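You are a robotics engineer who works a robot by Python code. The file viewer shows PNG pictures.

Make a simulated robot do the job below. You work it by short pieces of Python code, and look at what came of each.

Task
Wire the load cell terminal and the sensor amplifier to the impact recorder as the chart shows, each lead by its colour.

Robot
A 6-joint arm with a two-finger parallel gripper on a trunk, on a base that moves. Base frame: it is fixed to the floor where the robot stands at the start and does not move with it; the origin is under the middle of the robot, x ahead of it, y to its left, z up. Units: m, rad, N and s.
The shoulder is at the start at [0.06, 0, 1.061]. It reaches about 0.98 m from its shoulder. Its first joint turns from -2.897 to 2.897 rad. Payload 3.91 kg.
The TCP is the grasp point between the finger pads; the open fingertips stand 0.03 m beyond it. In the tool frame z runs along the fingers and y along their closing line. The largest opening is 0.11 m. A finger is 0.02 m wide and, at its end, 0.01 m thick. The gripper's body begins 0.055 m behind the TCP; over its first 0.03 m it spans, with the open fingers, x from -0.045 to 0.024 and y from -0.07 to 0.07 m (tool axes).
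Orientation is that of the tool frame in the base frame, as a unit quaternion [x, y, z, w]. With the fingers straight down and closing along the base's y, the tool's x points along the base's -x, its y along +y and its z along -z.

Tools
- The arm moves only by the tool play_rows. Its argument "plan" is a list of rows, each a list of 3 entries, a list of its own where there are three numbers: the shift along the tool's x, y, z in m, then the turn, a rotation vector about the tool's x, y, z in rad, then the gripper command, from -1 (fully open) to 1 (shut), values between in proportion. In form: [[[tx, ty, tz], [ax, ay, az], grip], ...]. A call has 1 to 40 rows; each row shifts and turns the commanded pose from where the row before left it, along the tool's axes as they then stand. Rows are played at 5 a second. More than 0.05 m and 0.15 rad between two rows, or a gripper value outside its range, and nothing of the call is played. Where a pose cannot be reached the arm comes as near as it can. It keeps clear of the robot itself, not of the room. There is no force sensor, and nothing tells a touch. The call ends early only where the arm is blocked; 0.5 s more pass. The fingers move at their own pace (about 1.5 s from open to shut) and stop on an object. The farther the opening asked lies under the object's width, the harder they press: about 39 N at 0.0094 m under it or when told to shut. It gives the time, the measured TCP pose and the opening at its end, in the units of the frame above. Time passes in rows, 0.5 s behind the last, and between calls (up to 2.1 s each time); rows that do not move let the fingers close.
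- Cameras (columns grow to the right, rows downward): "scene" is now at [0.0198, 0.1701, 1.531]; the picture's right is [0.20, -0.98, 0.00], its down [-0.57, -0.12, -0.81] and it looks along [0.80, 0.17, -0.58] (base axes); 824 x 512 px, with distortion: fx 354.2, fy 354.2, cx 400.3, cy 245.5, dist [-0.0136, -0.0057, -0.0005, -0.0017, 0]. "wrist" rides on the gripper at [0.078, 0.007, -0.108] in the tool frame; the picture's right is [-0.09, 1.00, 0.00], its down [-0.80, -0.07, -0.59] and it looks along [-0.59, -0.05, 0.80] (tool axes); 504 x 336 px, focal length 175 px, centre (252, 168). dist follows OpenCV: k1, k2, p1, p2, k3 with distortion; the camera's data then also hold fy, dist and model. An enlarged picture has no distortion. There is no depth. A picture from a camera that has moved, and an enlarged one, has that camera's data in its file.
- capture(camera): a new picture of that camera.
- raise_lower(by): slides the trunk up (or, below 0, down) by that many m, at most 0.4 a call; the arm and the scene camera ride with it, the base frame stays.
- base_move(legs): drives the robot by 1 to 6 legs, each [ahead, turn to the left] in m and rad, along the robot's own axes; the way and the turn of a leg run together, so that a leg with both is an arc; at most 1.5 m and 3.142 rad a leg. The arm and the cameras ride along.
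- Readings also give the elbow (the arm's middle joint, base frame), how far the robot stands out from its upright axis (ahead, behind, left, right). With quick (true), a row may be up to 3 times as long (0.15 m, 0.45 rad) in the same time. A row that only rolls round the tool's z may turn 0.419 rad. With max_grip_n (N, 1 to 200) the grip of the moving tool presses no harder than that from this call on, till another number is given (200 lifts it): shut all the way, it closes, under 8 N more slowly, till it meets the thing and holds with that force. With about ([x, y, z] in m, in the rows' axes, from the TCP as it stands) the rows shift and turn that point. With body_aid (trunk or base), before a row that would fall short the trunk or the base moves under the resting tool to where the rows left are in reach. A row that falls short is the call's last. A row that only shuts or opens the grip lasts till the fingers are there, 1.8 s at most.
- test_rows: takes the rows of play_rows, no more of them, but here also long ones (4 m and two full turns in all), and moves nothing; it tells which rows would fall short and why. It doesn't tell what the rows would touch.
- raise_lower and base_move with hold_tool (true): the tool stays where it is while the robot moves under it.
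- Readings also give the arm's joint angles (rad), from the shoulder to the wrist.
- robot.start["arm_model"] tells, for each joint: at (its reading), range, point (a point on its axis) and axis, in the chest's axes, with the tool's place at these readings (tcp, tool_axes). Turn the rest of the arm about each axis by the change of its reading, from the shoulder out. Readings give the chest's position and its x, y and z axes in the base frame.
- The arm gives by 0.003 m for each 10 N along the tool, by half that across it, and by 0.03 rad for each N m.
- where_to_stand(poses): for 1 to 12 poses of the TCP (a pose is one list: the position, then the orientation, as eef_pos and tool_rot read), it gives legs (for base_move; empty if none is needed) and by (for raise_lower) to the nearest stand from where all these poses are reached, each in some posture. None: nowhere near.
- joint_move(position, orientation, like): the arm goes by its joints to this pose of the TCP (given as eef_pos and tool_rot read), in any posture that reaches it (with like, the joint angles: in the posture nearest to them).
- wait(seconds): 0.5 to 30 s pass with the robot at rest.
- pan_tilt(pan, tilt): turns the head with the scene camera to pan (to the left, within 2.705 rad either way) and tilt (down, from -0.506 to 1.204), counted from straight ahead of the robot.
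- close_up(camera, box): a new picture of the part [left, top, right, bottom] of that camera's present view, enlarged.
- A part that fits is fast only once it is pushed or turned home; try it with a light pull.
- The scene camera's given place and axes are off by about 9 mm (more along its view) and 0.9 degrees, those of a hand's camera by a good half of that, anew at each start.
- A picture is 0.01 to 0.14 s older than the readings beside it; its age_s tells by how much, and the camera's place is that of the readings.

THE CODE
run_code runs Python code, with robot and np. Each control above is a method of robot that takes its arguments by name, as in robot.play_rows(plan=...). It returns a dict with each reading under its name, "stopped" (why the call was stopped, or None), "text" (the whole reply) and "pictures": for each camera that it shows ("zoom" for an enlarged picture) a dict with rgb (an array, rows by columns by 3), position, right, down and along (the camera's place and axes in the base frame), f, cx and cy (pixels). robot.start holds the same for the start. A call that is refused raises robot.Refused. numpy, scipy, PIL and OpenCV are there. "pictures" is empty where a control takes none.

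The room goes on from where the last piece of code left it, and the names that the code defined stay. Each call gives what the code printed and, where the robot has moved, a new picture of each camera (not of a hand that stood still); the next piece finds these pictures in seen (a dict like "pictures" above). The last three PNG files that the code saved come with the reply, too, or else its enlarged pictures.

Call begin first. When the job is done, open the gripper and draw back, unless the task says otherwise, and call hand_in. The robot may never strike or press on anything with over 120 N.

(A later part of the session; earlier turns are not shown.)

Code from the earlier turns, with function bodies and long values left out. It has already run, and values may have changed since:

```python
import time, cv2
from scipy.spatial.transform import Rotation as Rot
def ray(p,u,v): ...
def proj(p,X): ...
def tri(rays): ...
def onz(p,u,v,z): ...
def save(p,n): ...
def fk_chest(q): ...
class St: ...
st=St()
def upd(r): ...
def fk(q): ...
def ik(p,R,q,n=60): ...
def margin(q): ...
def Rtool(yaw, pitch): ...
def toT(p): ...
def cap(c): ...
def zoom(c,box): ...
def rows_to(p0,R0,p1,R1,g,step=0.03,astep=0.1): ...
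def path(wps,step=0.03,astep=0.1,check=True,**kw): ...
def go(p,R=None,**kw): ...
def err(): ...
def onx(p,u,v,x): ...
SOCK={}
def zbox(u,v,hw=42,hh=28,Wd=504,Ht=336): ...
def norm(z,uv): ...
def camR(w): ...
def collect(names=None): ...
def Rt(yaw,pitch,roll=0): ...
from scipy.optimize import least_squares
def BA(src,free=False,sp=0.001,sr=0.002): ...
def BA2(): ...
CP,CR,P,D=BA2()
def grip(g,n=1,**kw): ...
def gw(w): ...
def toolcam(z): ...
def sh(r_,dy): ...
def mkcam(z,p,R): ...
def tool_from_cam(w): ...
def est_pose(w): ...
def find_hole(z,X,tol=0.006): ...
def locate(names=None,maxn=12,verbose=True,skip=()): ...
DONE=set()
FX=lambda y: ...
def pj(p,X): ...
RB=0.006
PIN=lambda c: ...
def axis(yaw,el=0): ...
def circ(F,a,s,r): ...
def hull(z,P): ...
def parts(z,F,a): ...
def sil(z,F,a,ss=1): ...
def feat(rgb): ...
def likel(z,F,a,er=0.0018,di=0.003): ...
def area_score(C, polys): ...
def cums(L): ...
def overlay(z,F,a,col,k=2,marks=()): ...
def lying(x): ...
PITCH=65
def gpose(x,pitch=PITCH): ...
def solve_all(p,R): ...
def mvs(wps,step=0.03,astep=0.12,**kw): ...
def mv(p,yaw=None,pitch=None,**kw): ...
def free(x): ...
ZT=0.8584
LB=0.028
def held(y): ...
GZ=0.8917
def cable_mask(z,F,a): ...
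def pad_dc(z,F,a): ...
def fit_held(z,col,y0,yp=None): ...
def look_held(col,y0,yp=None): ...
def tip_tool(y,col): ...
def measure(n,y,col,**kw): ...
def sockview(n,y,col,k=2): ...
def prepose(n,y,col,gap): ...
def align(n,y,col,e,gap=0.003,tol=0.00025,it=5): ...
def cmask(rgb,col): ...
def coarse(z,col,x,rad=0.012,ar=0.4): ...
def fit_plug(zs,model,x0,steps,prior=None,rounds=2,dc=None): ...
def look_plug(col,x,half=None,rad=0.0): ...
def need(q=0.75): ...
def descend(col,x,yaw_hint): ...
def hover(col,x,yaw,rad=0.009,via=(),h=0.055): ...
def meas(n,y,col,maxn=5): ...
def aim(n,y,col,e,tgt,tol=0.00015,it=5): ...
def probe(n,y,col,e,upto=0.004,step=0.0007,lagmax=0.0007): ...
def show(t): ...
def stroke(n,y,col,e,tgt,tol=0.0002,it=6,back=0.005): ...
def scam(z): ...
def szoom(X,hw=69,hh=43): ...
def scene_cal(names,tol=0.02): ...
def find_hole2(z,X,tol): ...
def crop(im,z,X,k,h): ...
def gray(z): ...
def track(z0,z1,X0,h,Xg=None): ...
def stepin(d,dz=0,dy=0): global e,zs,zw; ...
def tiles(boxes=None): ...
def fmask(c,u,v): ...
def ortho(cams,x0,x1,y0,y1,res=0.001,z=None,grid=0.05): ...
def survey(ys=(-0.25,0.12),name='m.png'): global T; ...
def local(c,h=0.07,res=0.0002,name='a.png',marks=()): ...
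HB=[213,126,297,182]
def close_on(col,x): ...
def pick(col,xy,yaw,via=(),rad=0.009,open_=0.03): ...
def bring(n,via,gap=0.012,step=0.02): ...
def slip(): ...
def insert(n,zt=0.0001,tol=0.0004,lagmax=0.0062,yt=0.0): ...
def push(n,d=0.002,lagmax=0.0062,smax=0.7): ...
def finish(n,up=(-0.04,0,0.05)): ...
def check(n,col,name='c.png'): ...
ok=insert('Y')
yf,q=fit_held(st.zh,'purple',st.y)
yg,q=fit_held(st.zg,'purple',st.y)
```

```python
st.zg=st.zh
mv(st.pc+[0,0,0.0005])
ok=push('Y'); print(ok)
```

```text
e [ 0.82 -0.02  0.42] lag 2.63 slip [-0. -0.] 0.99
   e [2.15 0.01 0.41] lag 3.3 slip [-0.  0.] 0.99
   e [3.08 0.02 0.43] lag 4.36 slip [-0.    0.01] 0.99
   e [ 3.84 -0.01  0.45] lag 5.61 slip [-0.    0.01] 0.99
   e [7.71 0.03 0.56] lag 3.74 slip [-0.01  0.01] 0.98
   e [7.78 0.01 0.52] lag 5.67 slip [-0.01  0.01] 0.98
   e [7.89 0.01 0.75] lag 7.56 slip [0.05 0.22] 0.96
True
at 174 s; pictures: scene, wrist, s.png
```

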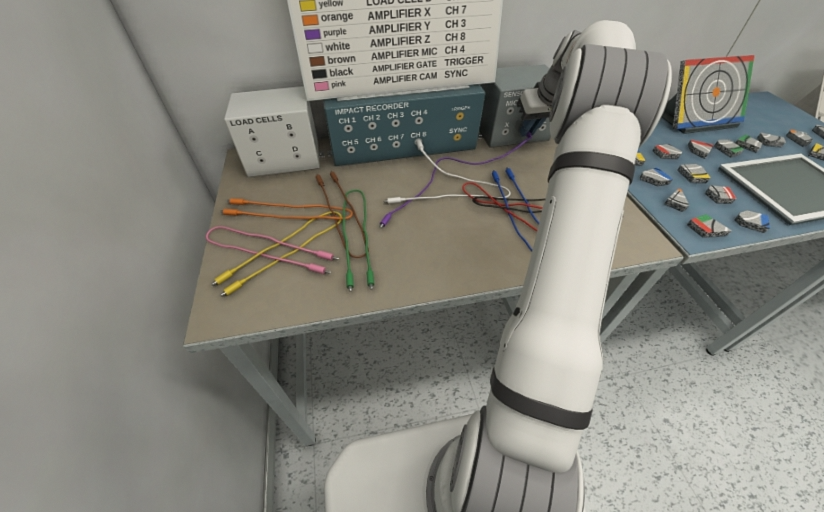

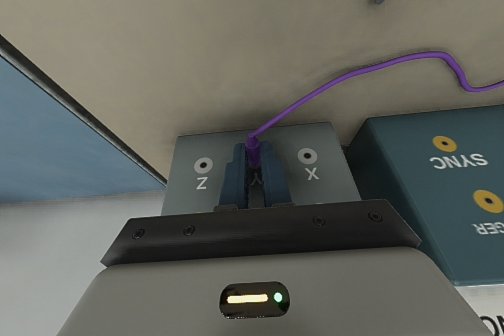

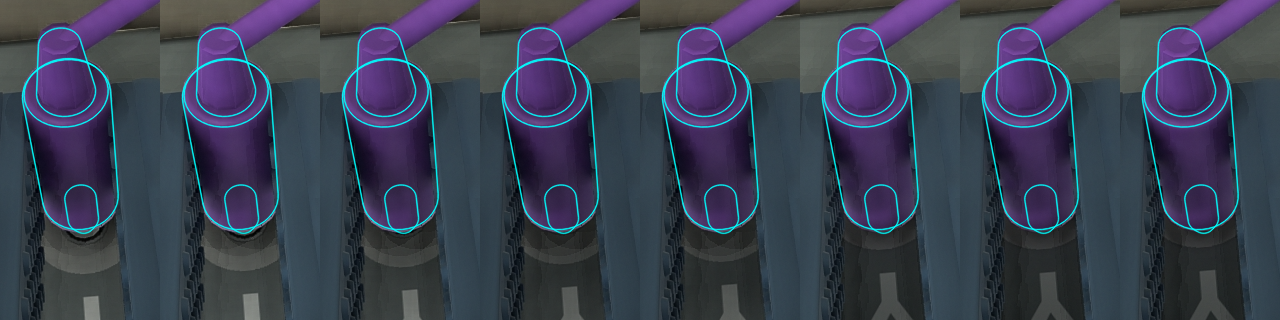

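```python
st.e[0]=0.00778;st.e[2]=0.00055
finish('Y')
```

```text
pull moved [0.14 0.04 0.51]
Y purple seated fit: gap mm -0.82 tilt [0.3 0.2] q 0.92
at 179 s; pictures: scene, wrist, c.png
```

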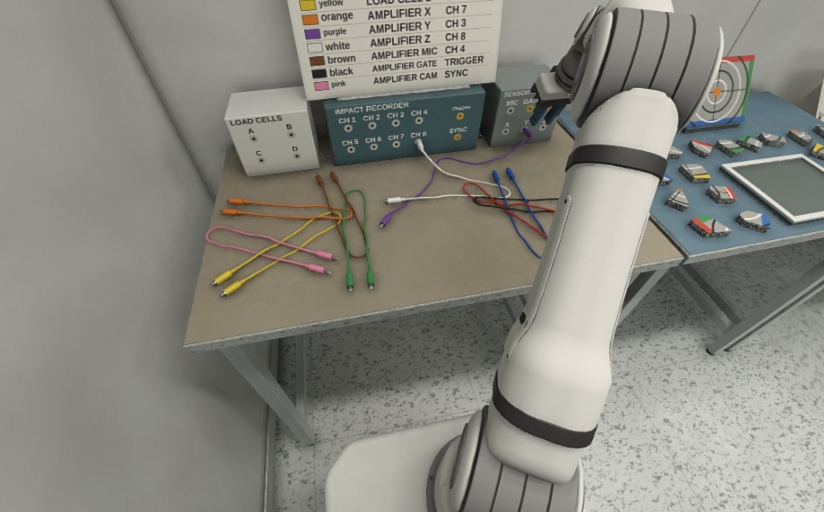

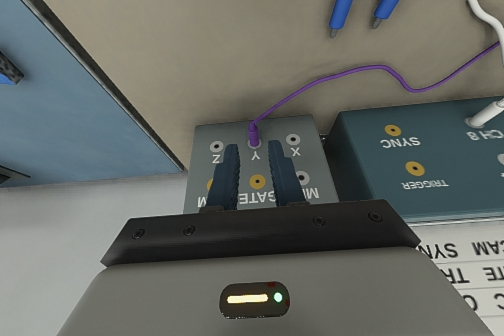

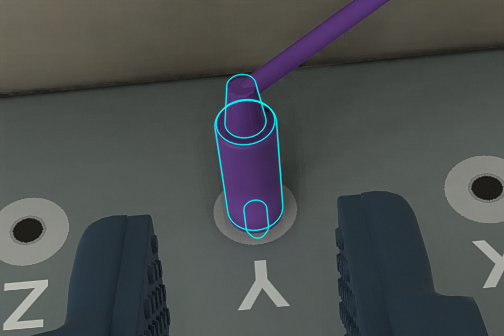

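```python
def close_on(col,x):
    F,a=lying(x); Rl=st.Re@Rtool(0,PITCH).T; h=Rl.T@(F-st.pe); c=Rtool(0,PITCH)@CP
    zt=0.5*(h[2]-0.0003)+0.5*-0.0274; h=c+(h-c)*(zt-c[2])/(h[2]-c[2])
    dyaw=np.degrees(np.arctan2(*(Rl.T@a)[[1,0]]))
    print('before closing',np.round(h*1000,2),'dyaw',round(dyaw,1))
    grip(1)
    st.y=np.array([h[0],0.00065,h[2],0,0]); st.col=col
    st.zg=toolcam(zoom('wrist',HB)); print('w',st.w)
    yf,q=fit_held(st.zg,col,st.y); print('held fit',np.round(yf[:3]*1000,2),np.round(np.degrees(yf[3:]),1),round(q,2))
    return overlay(st.zg,*held(st.y),col,1)
FWD=0.0255
pick('white',(0.739,0.003),90,via=[([0.78,-0.33,1.03],0,PITCH),([0.74,-0.05,1.02],80,PITCH)])
mvs([(st.pc+[0,0.01,0.03],),([0.74,0.10,0.96],90),([0.76,0.13,1.08],70)],step=0.02)
```

```text
white fit [0.7383 0.0023] 87.0 q 0.99 tool z 0.947 bias [-1.6 -0.4  0.3]
white fit [0.7384 0.0016] 86.9 q 0.98 tool z 0.9068 bias [-1.8 -0.5 -0.5]
white fit [0.7375 0.0011] 86.9 q 0.98 tool z 0.8937 bias [-2.2 -0.4  2.1]
before closing [ 23.45   0.85 -28.52] dyaw -0.3
w 0.0106
held fit [ 22.01   0.75 -28.03] [ 1.1 -0. ] 0.89
at 189 s; pictures: scene, wrist, d.png
```

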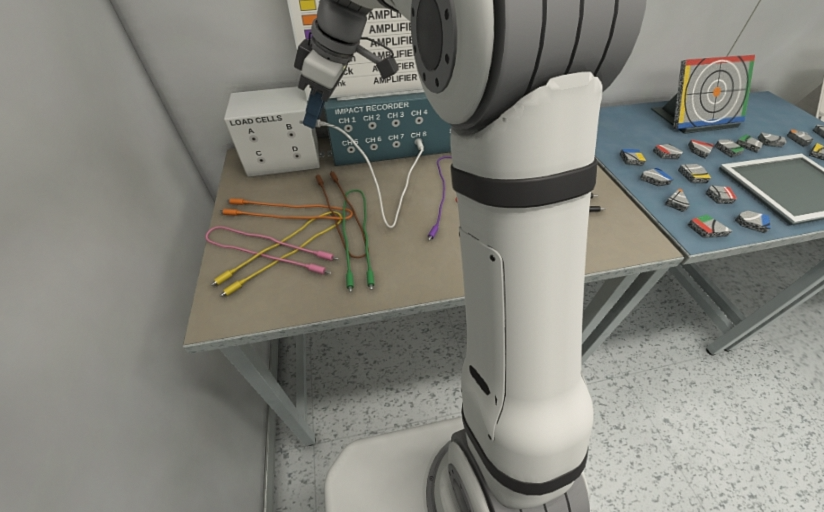

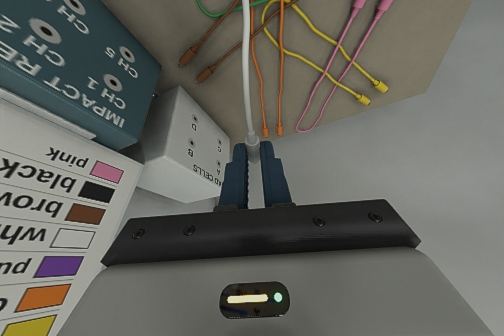

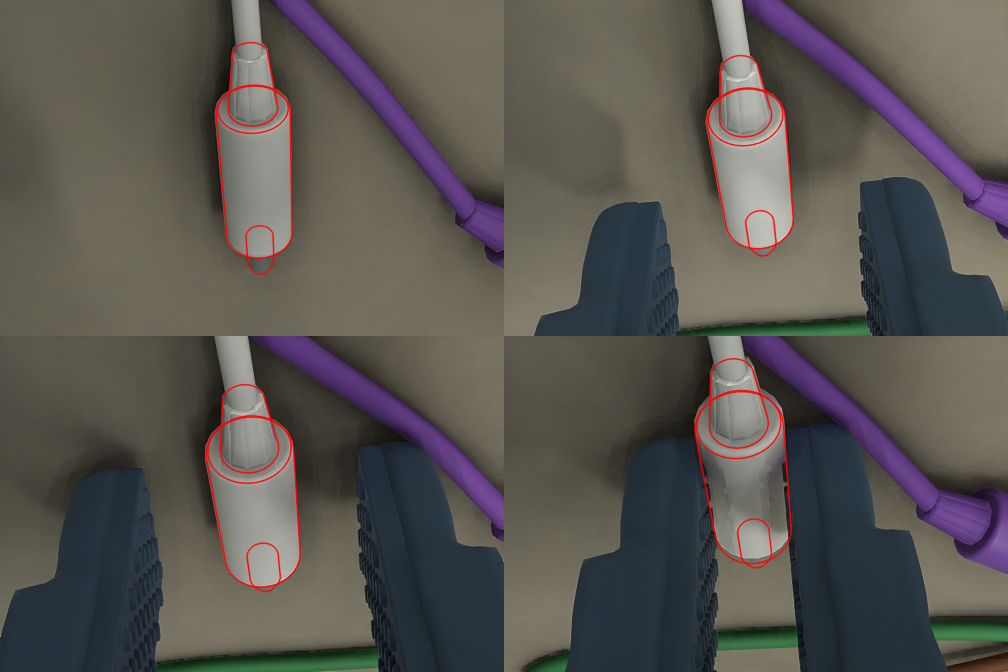

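```python
mvs([([0.77,0.0,1.12],30),([0.78,-0.2,1.10],0),([0.80,-0.36,1.02],-10),([0.80,-0.42,0.95],-15)],step=0.025)
z=toolcam(zoom('wrist',HB)); yf,q=fit_held(z,'white',st.y); print(np.round(yf[:3]*1000,2),np.round(np.degrees(yf[3:]),1),q)
save(overlay(z,*held(st.y),'white',1),'a.png')
```

```text
[ 22.49   0.82 -28.14] [0.9 0.4] 0.8639067710025218
at 195 s; pictures: scene, wrist, a.png
```

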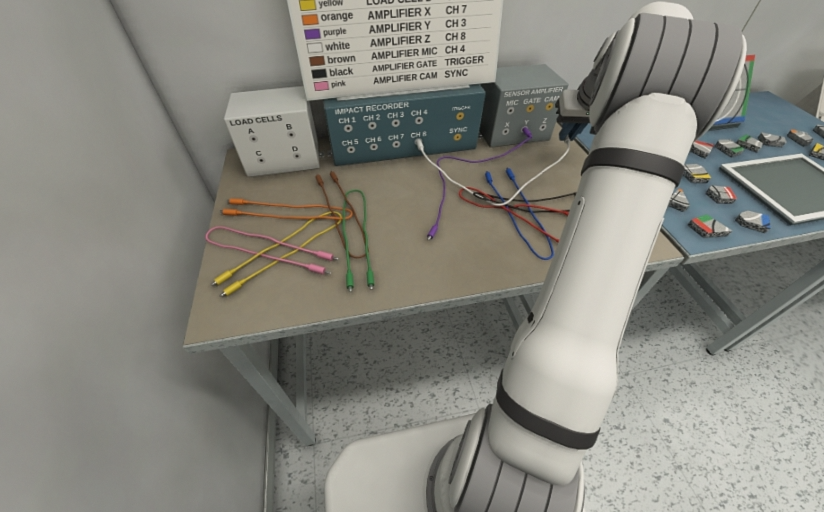

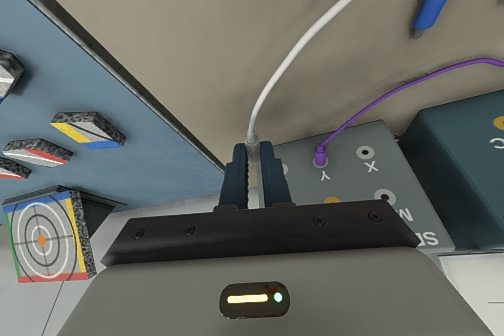

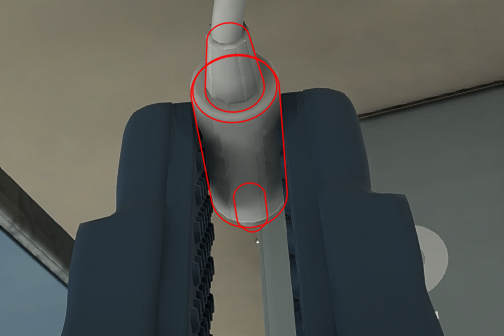

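```python
def regrasp(col,xy,yaw,zrel=-0.0285,via=()):
    w=cap('wrist');p,R=est_pose(w);b=p-st.pc
    mvs(list(via)+[(np.array([xy[0],xy[1],0.91])-b,yaw,PITCH),(np.array([xy[0],xy[1],ZT+RB-zrel+0.0003])-b,)],step=0.012)
    grip(gw(0.017),3)
    a=axis(np.radians(yaw)); c=st.p+a*(st.y[0]-LB/2)
    x,i0=look_plug(col,np.array([c[0],c[1],np.radians(yaw)]),half=42,rad=0.003); save(i0,'d.png'); need(0.7)
    b=st.pe-st.pc; F,_=lying(x)
    tgt=st.pe+a*((F-st.pe)@a-FWD); tgt[2]=GZ-0.0004
    mvs([(tgt-b+[0,0,0.002],),(tgt-b,)],step=0.004)
    x,i1=look_plug(col,x,half=42); need(0.7)
    i2=close_on(col,x); save(np.hstack([i0,i1,i2]),'d.png')
regrasp('white',(0.81,-0.42),-30)
```

```text
white fit [ 0.8162 -0.4215] -43.6 q 0.87 tool z 0.892 bias [ 1.4  0.7 -1.5]
white fit [ 0.8141 -0.4208] -43.1 q 0.88 tool z 0.8926 bias [ 1.9  0.7 -0.3]
before closing [ 22.32  -2.67 -27.96] dyaw -13.5
w 0.0113
held fit [ 23.31   0.62 -26.97] [2.9 0.3] 0.81
at 202 s; pictures: scene, wrist, d.png
```

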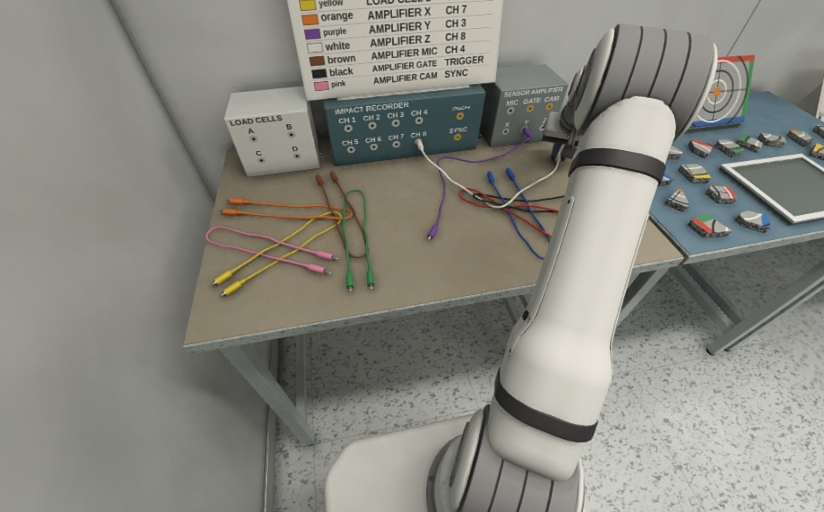

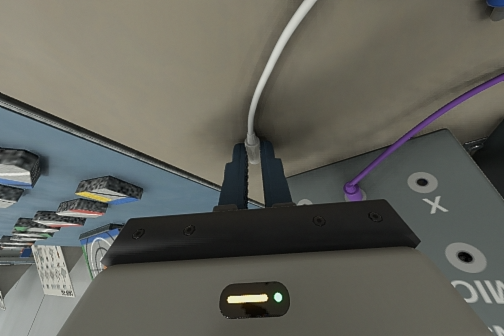

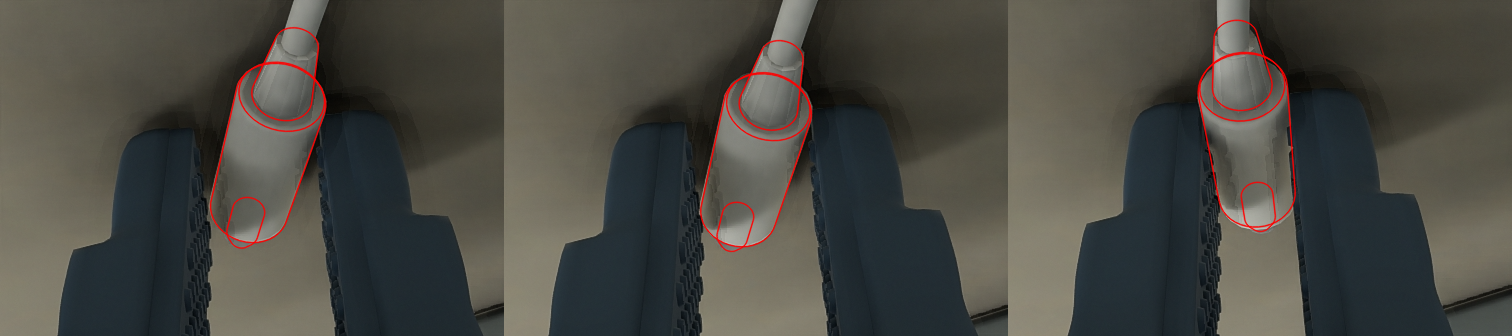

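```python
mvs([(st.pc+[0,0,0.006],),(np.array([0.80,-0.42,st.pc[2]+0.006]),-62),(np.array([0.80,-0.42,st.pc[2]+0.0005]),-62)],step=0.006)
grip(gw(0.028),3); upd(robot.wait(seconds=1))
a=axis(np.radians(-62)); c=st.p+a*(0.023-LB/2)
x,i0=look_plug('white',np.array([c[0],c[1],np.radians(-62)]),half=42,rad=0.006); save(i0,'d.png')
```

```text
white fit [ 0.8072 -0.4267] -69.1 q 0.93 tool z 0.8927 bias [ 1.3  0.  -0.7]
at 207 s; pictures: scene, wrist, d.png
```

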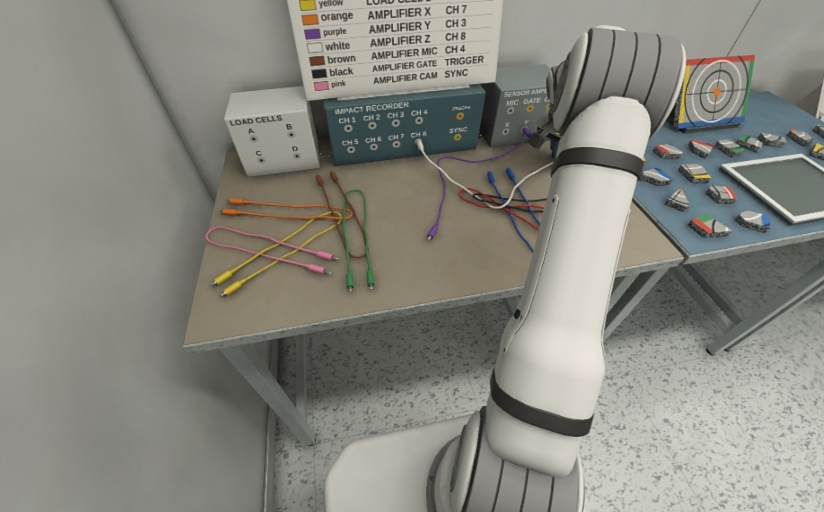

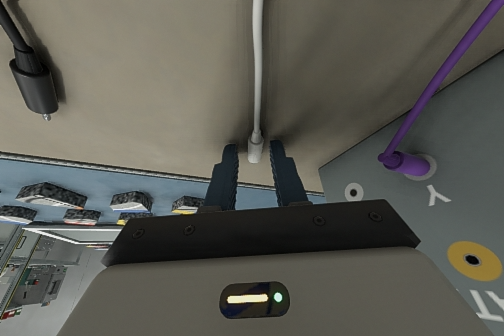

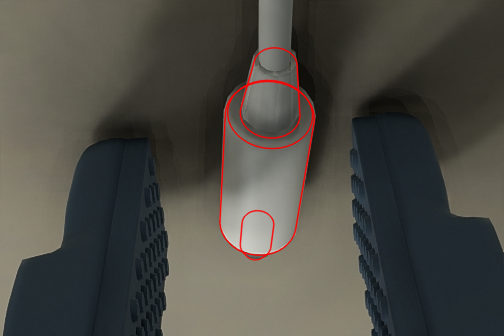

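```python
x,im=descend('white',x,-69); need()
i2=close_on('white',x); save(np.hstack([im,i2]),'d.png')
bring('Z',[(st.pc+[0,0,0.035],),([0.81,-0.415,0.935],0)])
```

```text
white fit [ 0.8076 -0.4258] -69.0 q 0.9 tool z 0.9069 bias [ 1.8  1.3 -1.4]
white fit [ 0.8066 -0.4268] -69.0 q 0.89 tool z 0.8916 bias [ 1.  -0.6 -1. ]
before closing [ 24.76   0.43 -27.5 ] dyaw -0.4
w 0.011
held fit [ 24.67   0.55 -26.25] [ 3.9 -0.1] 0.86
at Z e [-11.43   0.52  -0.91] held fit [ 26.35   0.17 -23.62] [13.7 -0.6] 0.84 w 0.011
at 214 s; pictures: scene, wrist, d.png, s.png
```

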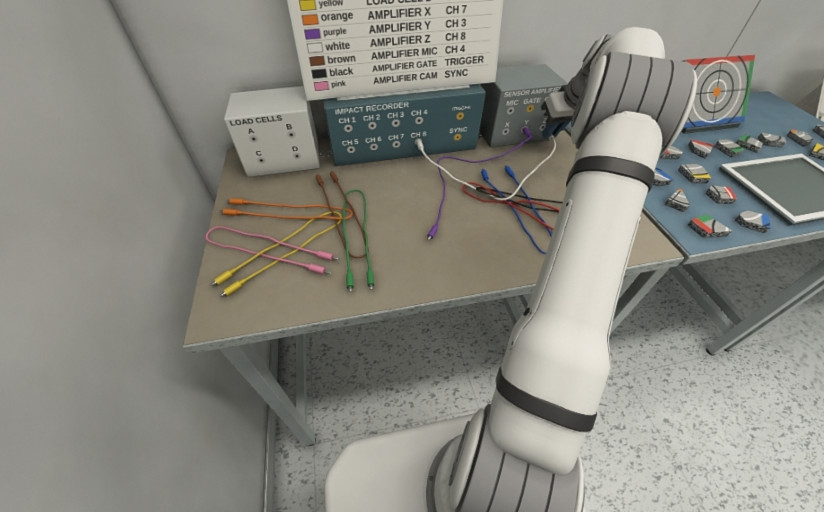

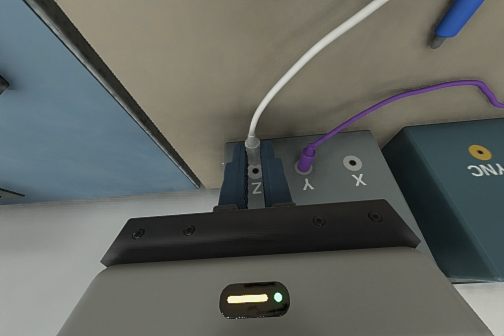

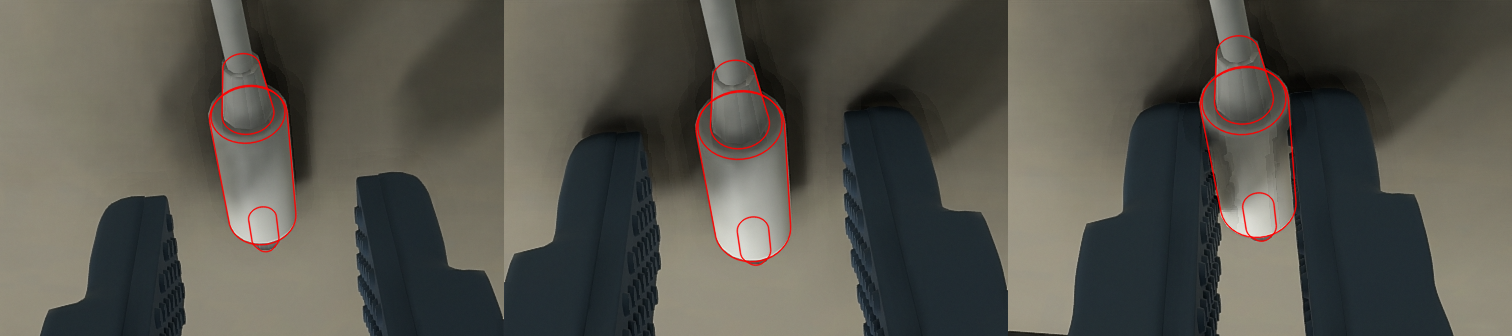

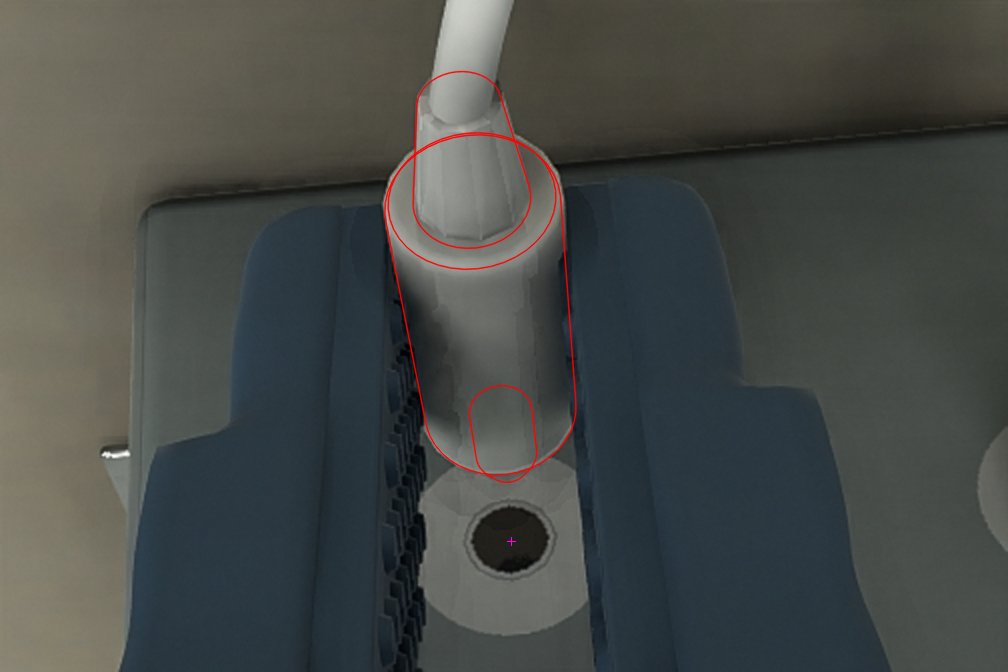

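```python
def push(n,d=0.002,lagmax=0.0068,smax=1.3):
    y,col=st.y,st.col; L=PIN(col); e=st.e
    for i in range(16):
        mv(st.pc+[d,0,0],step=0.002); ep=e; e=meas(n,y,col); st.e=e; s,m=slip()
        lag=((st.pc-st.c0)-(e-st.e0))[0]
        print('   e',np.round(e*1000,2),'lag',round(lag*1000,2),'slip',np.round(s,2),round(m,2))
        st.ims.append(overlay(st.zh,*held(y),col,1)[10:330,170:330]); save(np.hstack(st.ims[-10:]),'s.png')
        d=0.002
        if np.hypot(*s)>smax: print('SLIP'); return False
        if e[0]>L-0.002 and e[0]-ep[0]<0.0002 and lag>0.0035: return True
        if lag>lagmax: print('LAG'); return False
    return False
def insert(n,zt=0.0003,tol=0.0004,lagmax=0.0068,yt=0.0):
    y,col=st.y,st.col; L=PIN(col)
    e=stroke(n,y,col,st.e,[-0.0025,yt,zt],tol=tol,it=8)
    st.zg=toolcam(zoom('wrist',HB))
    st.c0=st.pc.copy();st.e0=e.copy();st.ims=[]; st.e=e
    return push(n,0.004,lagmax)
ok=insert('Z'); print(ok)
if ok: finish('Z')
```

```text
stroke [-1.61 -0.09  0.46]
   e [1.23 0.23 0.62] lag 1.16 slip [-0.02  0.  ] 0.99
   e [2.18 0.26 0.6 ] lag 2.21 slip [-0.02  0.  ] 0.99
   e [3.54 0.31 0.52] lag 2.85 slip [-0.03  0.  ] 0.99
   e [4.57 0.27 0.56] lag 3.83 slip [-0.04  0.  ] 0.99
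   e [4.94 0.04 0.86] lag 5.45 slip [-0.04  0.  ] 0.99
   e [8.21 0.04 0.77] lag 4.18 slip [-0.05  0.  ] 0.98
   e [9.54 0.47 0.34] lag 4.86 slip [-0.05  0.  ] 0.98
   e [9.07 0.1  0.56] lag 7.33 slip [-0.05 -0.01] 0.98
True
pull moved [ 0.78  0.59 -0.42]
Traceback (most recent call last):
  File "code54", line 21, in <module>
    if ok: finish('Z')
           ~~~~~~^^^^^
  File "code45", line 36, in finish
    if abs(e[0]-eh[0])>0.0004: raise RuntimeError('came loose on light pull')
                               ^^^^^^^^^^^^^^^^^^^^^^^^^^^^^^^^^^^^^^^^^^^^^^
RuntimeError: came loose on light pull
at 223 s; pictures: scene, wrist, s.png
```

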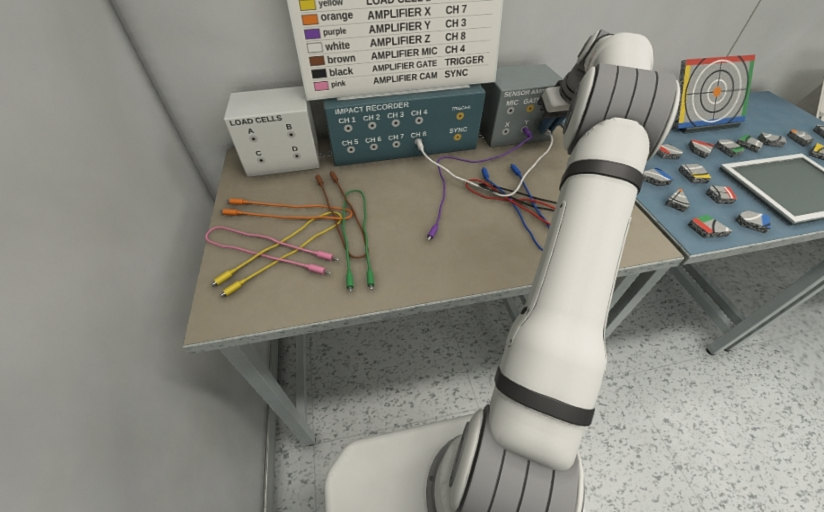

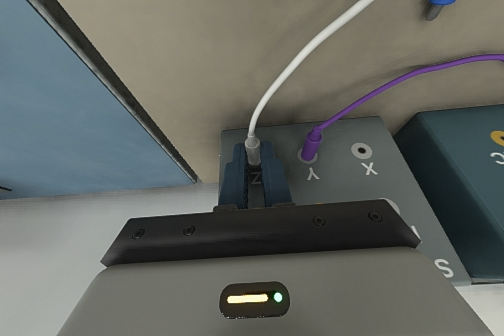

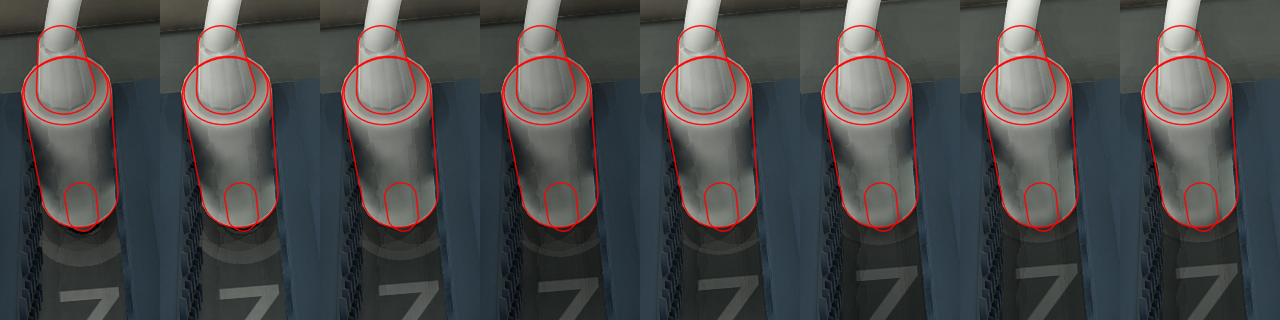

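```python
cn=st.pc+[0.0015,0,0]
mvs([(cn+[0.002,0,0],),(cn,)],step=0.002)
grip(gw(0.026)); DONE.add('Z')
mvs([(st.pc+[-0.010,0,0.022],),(st.pc+np.array([-0.04,0,0.05]),)],step=0.012)
check('Z','white')
FACE=lambda y: 0.8961+0.0022*y
def rect(z,c,hw,hh,res=0.0002):
    ys=c[1]-np.arange(-hw,hw+1)*res; zs=c[2]-np.arange(-hh,hh+1)*res
    Z,Y=np.meshgrid(zs,ys,indexing='ij'); X=np.stack([c[0]+0.0022*(Y-c[1]),Y,Z],-1)
    u,v,d=pj(z,X); ok=(u>1)&(u<z['rgb'].shape[1]-1)&(v>1)&(v<z['rgb'].shape[0]-1)
    return cv2.remap(gray(z),(u-.5).astype(np.float32),(v-.5).astype(np.float32),cv2.INTER_LINEAR),ok
LAB={}
def learn(names):
    p,R,wc=locate()
    for n in names:
        c=SOCK[n]+[0,0,0.0185]; u,v=proj(wc,c)[0]
        z=mkcam(zoom('wrist',zbox(u,v)),p,R); im,ok=rect(z,c,100,45)
        LAB[n]=(c,im)
st.g=-1
mv([0.775,-0.36,1.0],0,62); learn(['X','Y','Z','MIC','GATE','CAM'])
mv([0.775,-0.17,1.0]); learn(['SYNC','TRIG'])
mv([0.775,-0.06,1.0]); learn(['CH3','CH4','CH7','CH8'])
mv([0.775,0.047,1.0]); learn(['CH1','CH2','CH5','CH6'])
mv([0.775,0.24,1.0]); learn(['A','B','C','D'])
L_=[v[1] for v in LAB.values()]
save(np.vstack([np.hstack(L_[i:i+5]) for i in range(0,20,5)]).astype(np.uint8),'a.png')
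```

```text
Z white seated fit: gap mm -4.17 tilt [4.6 0.8] q 0.88
locate ['GATE', 'MIC', 'CAM', 'X', 'TRIG', 'SYNC', 'CH4', 'CH3', 'CH7'] corr [-0.6  0.   0.3 -0.3 -0.   0.1] maxres px 0.13
locate ['TRIG', 'CH4', 'SYNC', 'CH7', 'X', 'CH2', 'GATE', 'CH6', 'CAM', 'CH1', 'CH5'] corr [-0.7 -0.8  0.7 -0.7  0.1 -1.2] maxres px 0.13
locate ['CH4', 'CH3', 'CH2', 'CH7', 'CH6', 'CH5', 'MIC', 'B', 'X', 'D', 'GATE', 'CAM'] corr [-0.6  0.4  0.3 -1.4 -0.1 -0.9] maxres px 0.16
locate ['CH2', 'CH1', 'CH3', 'CH6', 'CH5', 'CH7', 'D', 'TRIG', 'A', 'SYNC', 'C', 'MIC'] corr [ 0.4  0.3  0.   0.4  0.1 -0.1] maxres px 0.14
locate ['B', 'A', 'D', 'C', 'CH5', 'CH2', 'CH6', 'CH3', 'CH7', 'CH4', 'SYNC'] corr [-0.4  0.8  0.4  0.1 -0.2  0.3] maxres px 0.19
at 234 s; pictures: scene, wrist, c.png, a.png
```

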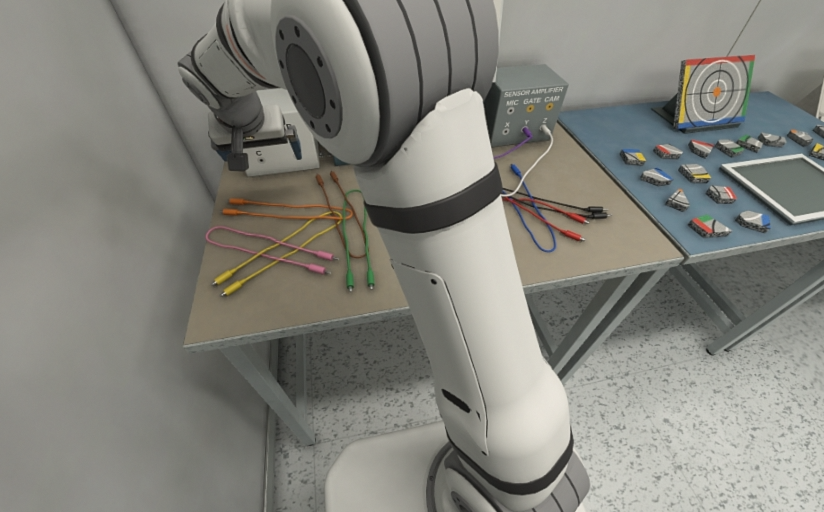

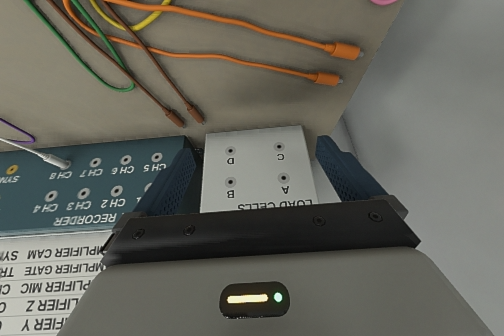

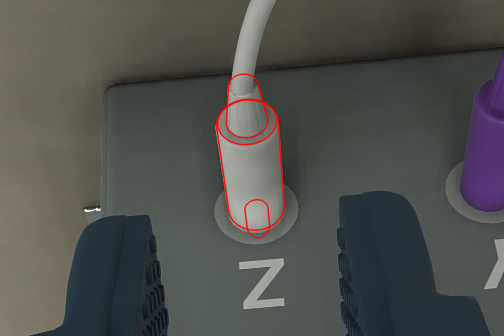

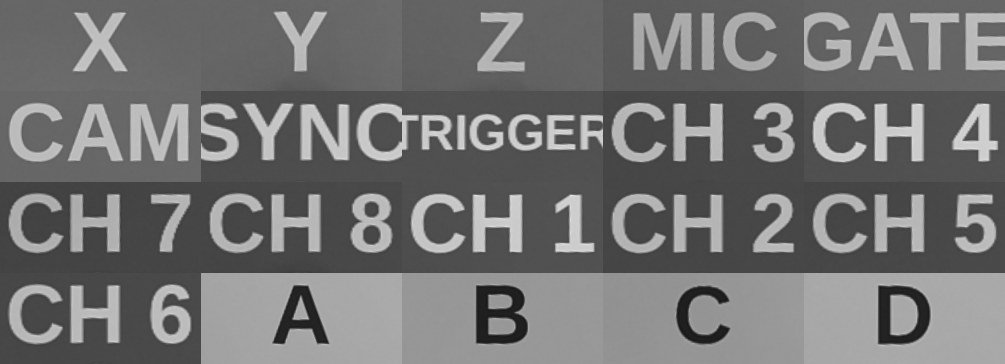

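```python
def label_obs(z,n):
    c,ref=LAB[n]; im,ok=rect(z,c,115,60); out=[]
    for off in ([0] if len(n)==1 else [-65,0,65]):
        hw=38 if len(n)==1 else 34
        t=ref[3:88,100+off-hw:100+off+hw+1]; g=im[6:115,115+off-hw-12:115+off+hw+13]
        if not ok[6:115,115+off-hw-12:115+off+hw+13].all(): continue
        m=cv2.matchTemplate(g,t,cv2.TM_CCOEFF_NORMED); j,i=np.unravel_index(m.argmax(),m.shape)
        if m.max()<0.9 or not(0<i<m.shape[1]-1 and 0<j<m.shape[0]-1): continue
        sub=lambda a,b,c_: 0.5*(a-c_)/(a-2*b+c_)
        di=i+sub(*m[j,i-1:i+2])-12;dj=j+sub(*m[j-1:j+2,i])-12
        X=c+[0,-off*0.0002,0]; Xs=X+[0,-di*0.0002,-dj*0.0002]
        u,v,_=pj(z,Xs); out.append((X,norm(z,(u,v))))
    return out
def locate(names=None,maxn=12,verbose=True,skip=()):
    w=cap('wrist'); p0,R0=est_pose(w); wc=mkcam(w,p0,R0); obs=[]; zs=[]; used=[]
    cand=[]
    for n,X in list(SOCK.items())+[('L'+k,v[0]) for k,v in LAB.items()]:
        if n in DONE: continue
        if (X-wc['position'])@wc['along']<0.05: continue
        u,v=proj(wc,X)[0]
        if 12<u<492 and 8<v<218-(u-100)*0.058 and not(st.w<0.02 and n[0]=='L' and v>140 and abs(u-255)<28): cand.append((np.linalg.norm(X-p0),n,X,u,v))
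    for _,n,X,u,v in sorted(cand,key=lambda c:c[0]):
        if len(used)>=maxn or len(zs)>=6: break
        z=None
        for zz in zs:
            a,b=proj(zz,X)[0]
            if 70<a<434 and 55<b<281: z=zz
        if z is None: z=mkcam(zoom('wrist',zbox(u,v,63,42)),p0,R0); zs.append(z)
        if n in SOCK:
            b=find_hole(z,X)
            if b: obs.append((X,norm(z,b[1]),0.25)); used.append(n)
        else:
            o_=label_obs(z,n[1:])
            if o_: obs+=[(a,b,0.6) for a,b in o_]; used.append(n)
    st.used=used
    if not obs:
        print('no landmarks'); return p0,R0,wc
    Pw=np.array([o[0] for o in obs]);ob=np.array([o[1] for o in obs]);sg=np.array([o[2] for o in obs])[:,None]
    def res(x):
        p=p0+x[:3];R=Rot.from_rotvec(x[3:]).as_matrix()@R0
        c=(Pw-p-R@CP)@(R@CR)
        return np.r_[((c[:,:2]/c[:,2:]-ob)*1047/sg).ravel(),x[:3]/0.0008,x[3:]/0.001]
    s=least_squares(res,np.zeros(6),loss='soft_l1',f_scale=2.0,x_scale=1e-3)
    p=p0+s.x[:3];R=Rot.from_rotvec(s.x[3:]).as_matrix()@R0
    if verbose: print('locate',used,'corr',np.round(s.x*1000,1),'res px',np.round(np.linalg.norm(s.fun[:-6].reshape(-1,2)*sg,axis=1),1))
    return p,R,mkcam(w,p,R)
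def meas(n,y,col,maxn=7):
    p,R,wc=locate(maxn=maxn,verbose=False); st.pe,st.Re=p,R
    return p+R@tip_tool(y,col)-SOCK[n]
mv([0.79,0.14,0.95],0,65); _=locate()
mv([0.74,0.13,0.97],0,95)
local([0.72,0.11],h=0.09,res=0.0002)
```

```text
locate ['LD', 'LCH5', 'D', 'CH5', 'LCH7', 'CH7', 'LCH8', 'LSYNC', 'SYNC'] corr [-0.8  0.5  0.3  0.3 -0.9 -0.5] res px [0.5 0.4 0.3 0.3 0.2 0.3 0.6 0.7 0.7 0.7 0.7 0.6 0.7 0.9 0.8 0.9]
at 237 s; pictures: scene, wrist, a.png
```

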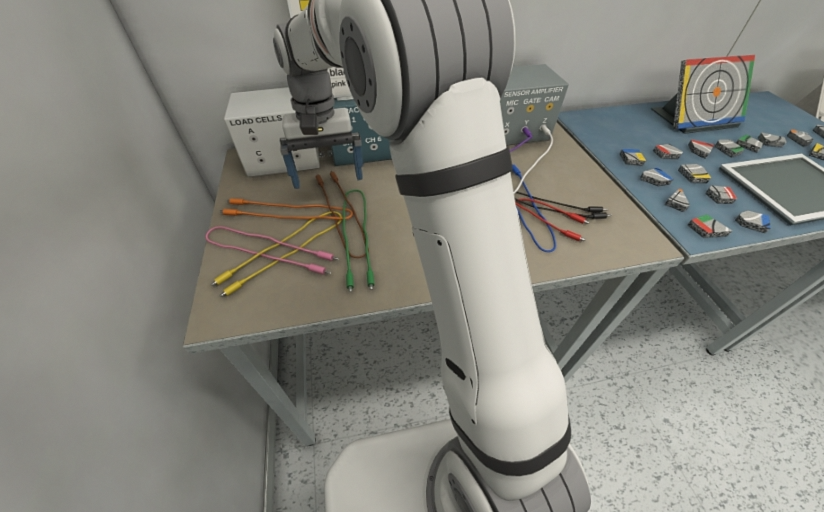

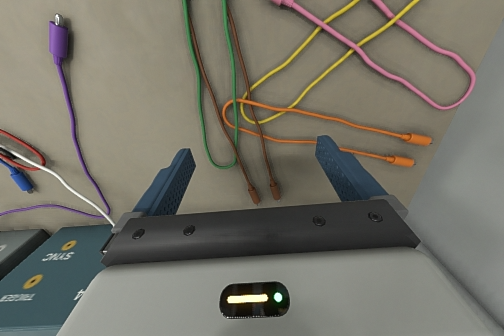

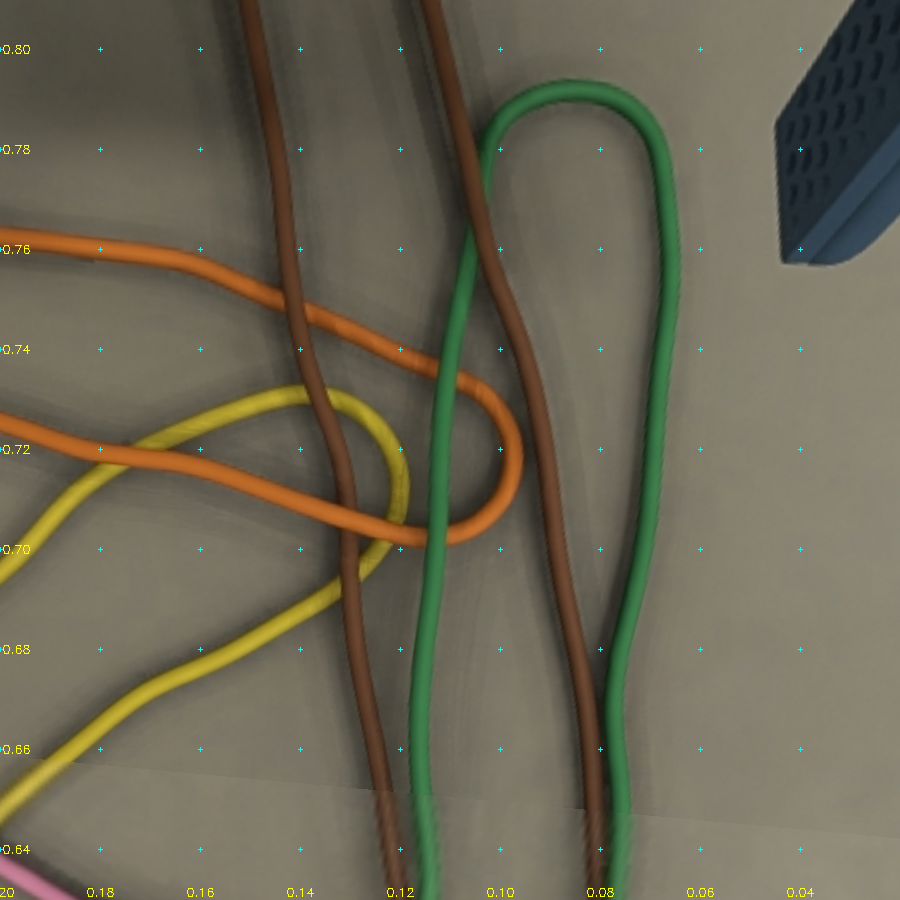

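```python
for n in LAB:
    c,im=LAB[n]; LAB[n]=(c+[0.0004,0,-0.0004*(1.053-c[2])/0.242],im)
pick('orange',(0.772,0.346),76,via=[([0.75,0.28,0.99],60,75)])
mvs([(st.pc+[0,0.005,0.015],),(st.pc+[0.0,0.05,0.04],)],step=0.012)
w=cap('wrist');p,R=est_pose(w);wc=mkcam(w,p,R)
save(zoom('scene',[270,160,400,260]),'a.png')
```

```text
orange fit [0.7729 0.3449] 73.5 q 0.88 tool z 0.9467 bias [-3.  -0.4  0. ]
orange fit [0.7725 0.3446] 73.7 q 0.89 tool z 0.9073 bias [-3.7  0.6 -0.4]
orange fit [0.7732 0.3438] 73.8 q 0.93 tool z 0.891 bias [-2.3  0.4 -0.6]
before closing [ 25.74   0.91 -27.13] dyaw -0.2
w 0.0109
held fit [ 26.12   0.67 -26.98] [0.4 0.1] 0.92
at 245 s; pictures: scene, wrist, d.png, a.png
```

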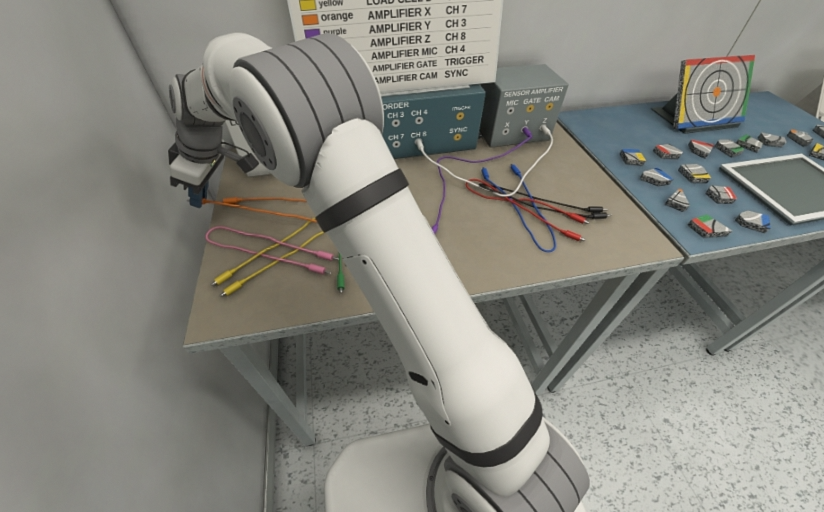

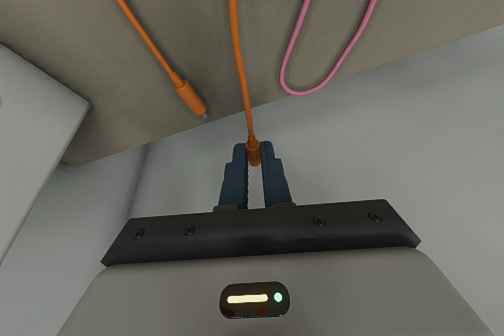

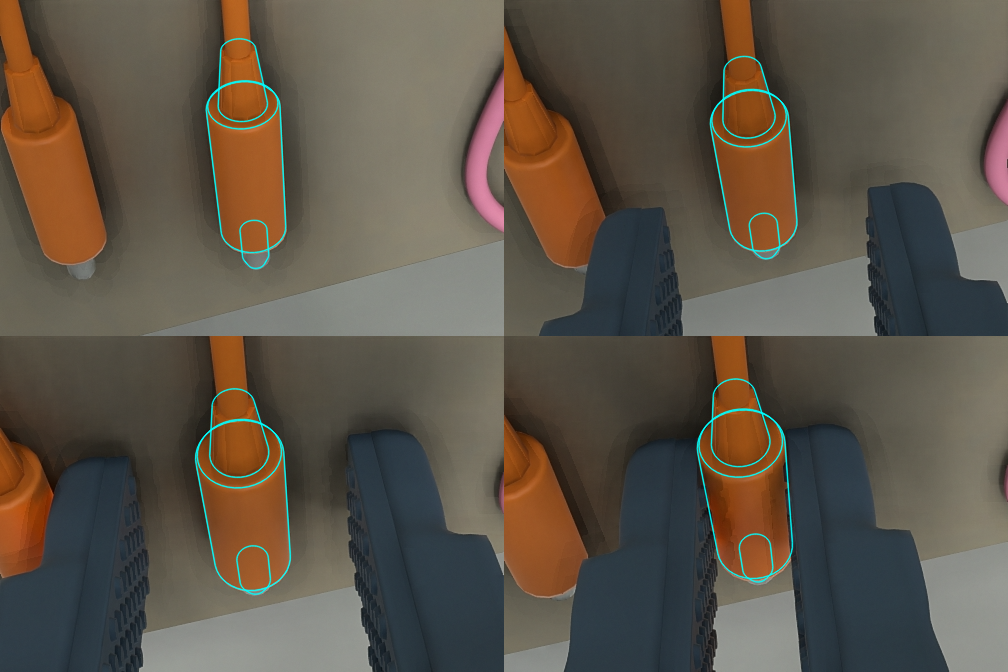

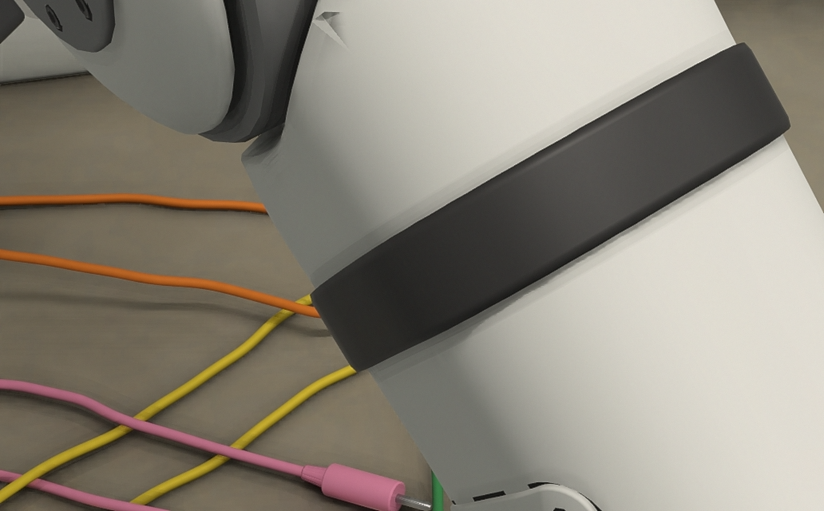

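```python
mvs([([0.76,0.35,1.03],70),([0.76,0.25,1.11],50),([0.76,0.10,1.13],20),([0.77,-0.04,1.06],0)],step=0.025)
save(zoom('scene',[220,140,440,290]),'a.png')
```

```text
at 252 s; pictures: scene, wrist, a.png
```

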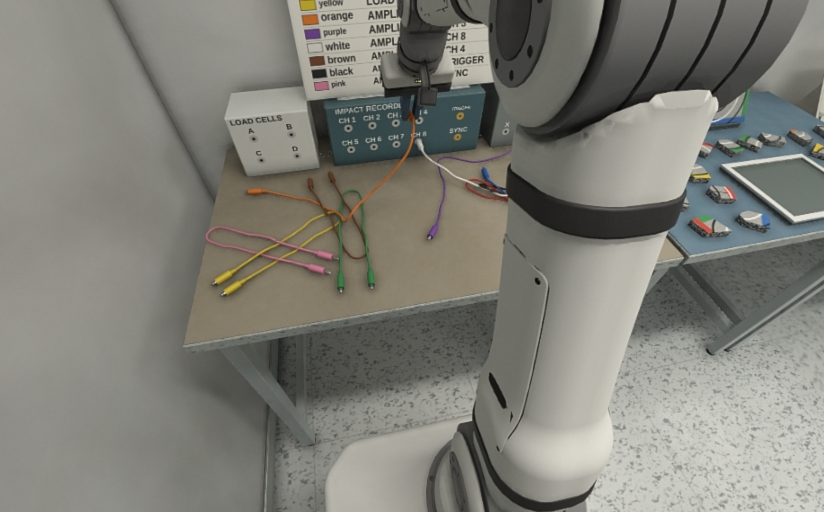

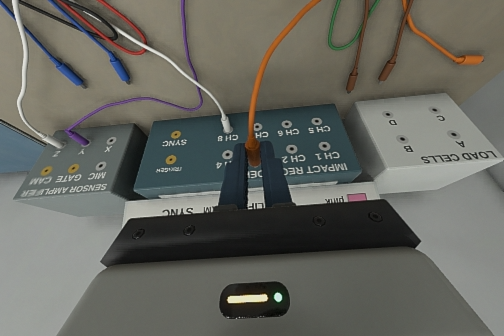

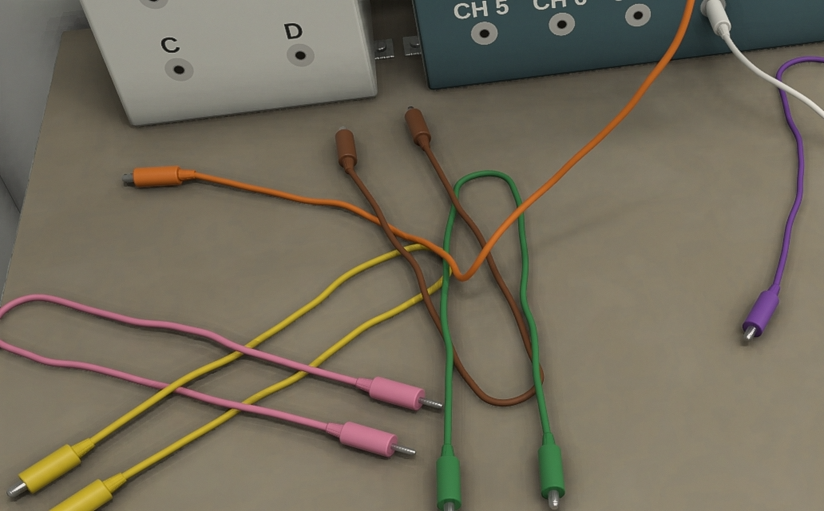

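```python
mvs([([0.79,-0.15,0.99],0),([0.80,-0.29,0.965],0)],step=0.015)
save(zoom('scene',[260,120,540,290]),'a.png')
```

```text
at 256 s; pictures: scene, wrist, a.png
```

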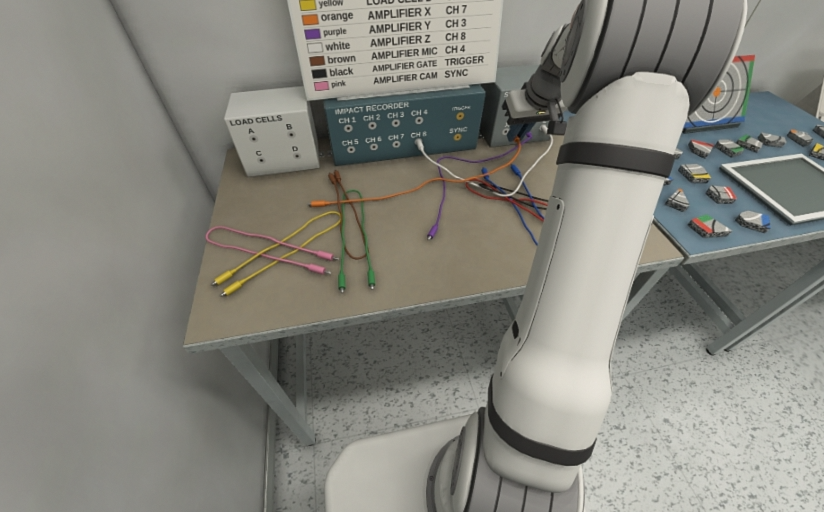

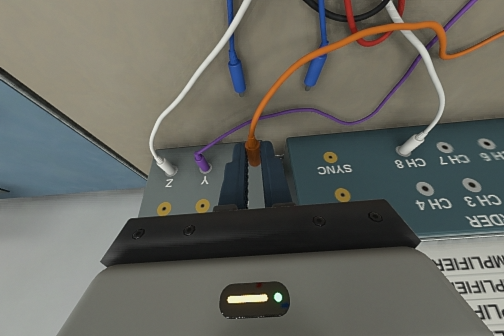

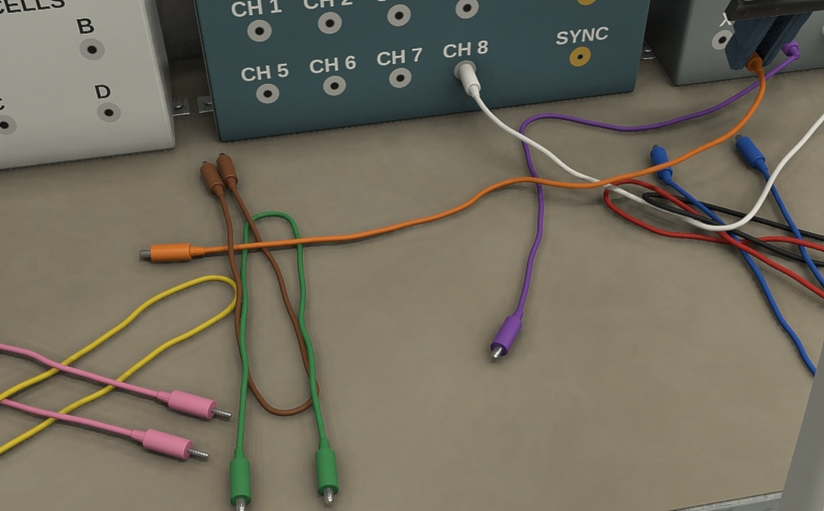

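```python
mvs([([0.78,-0.45,0.975],-20)],step=0.01)
save(zoom('scene',[260,120,540,290]),'a.png')
```

```text
at 260 s; pictures: scene, wrist, a.png
```

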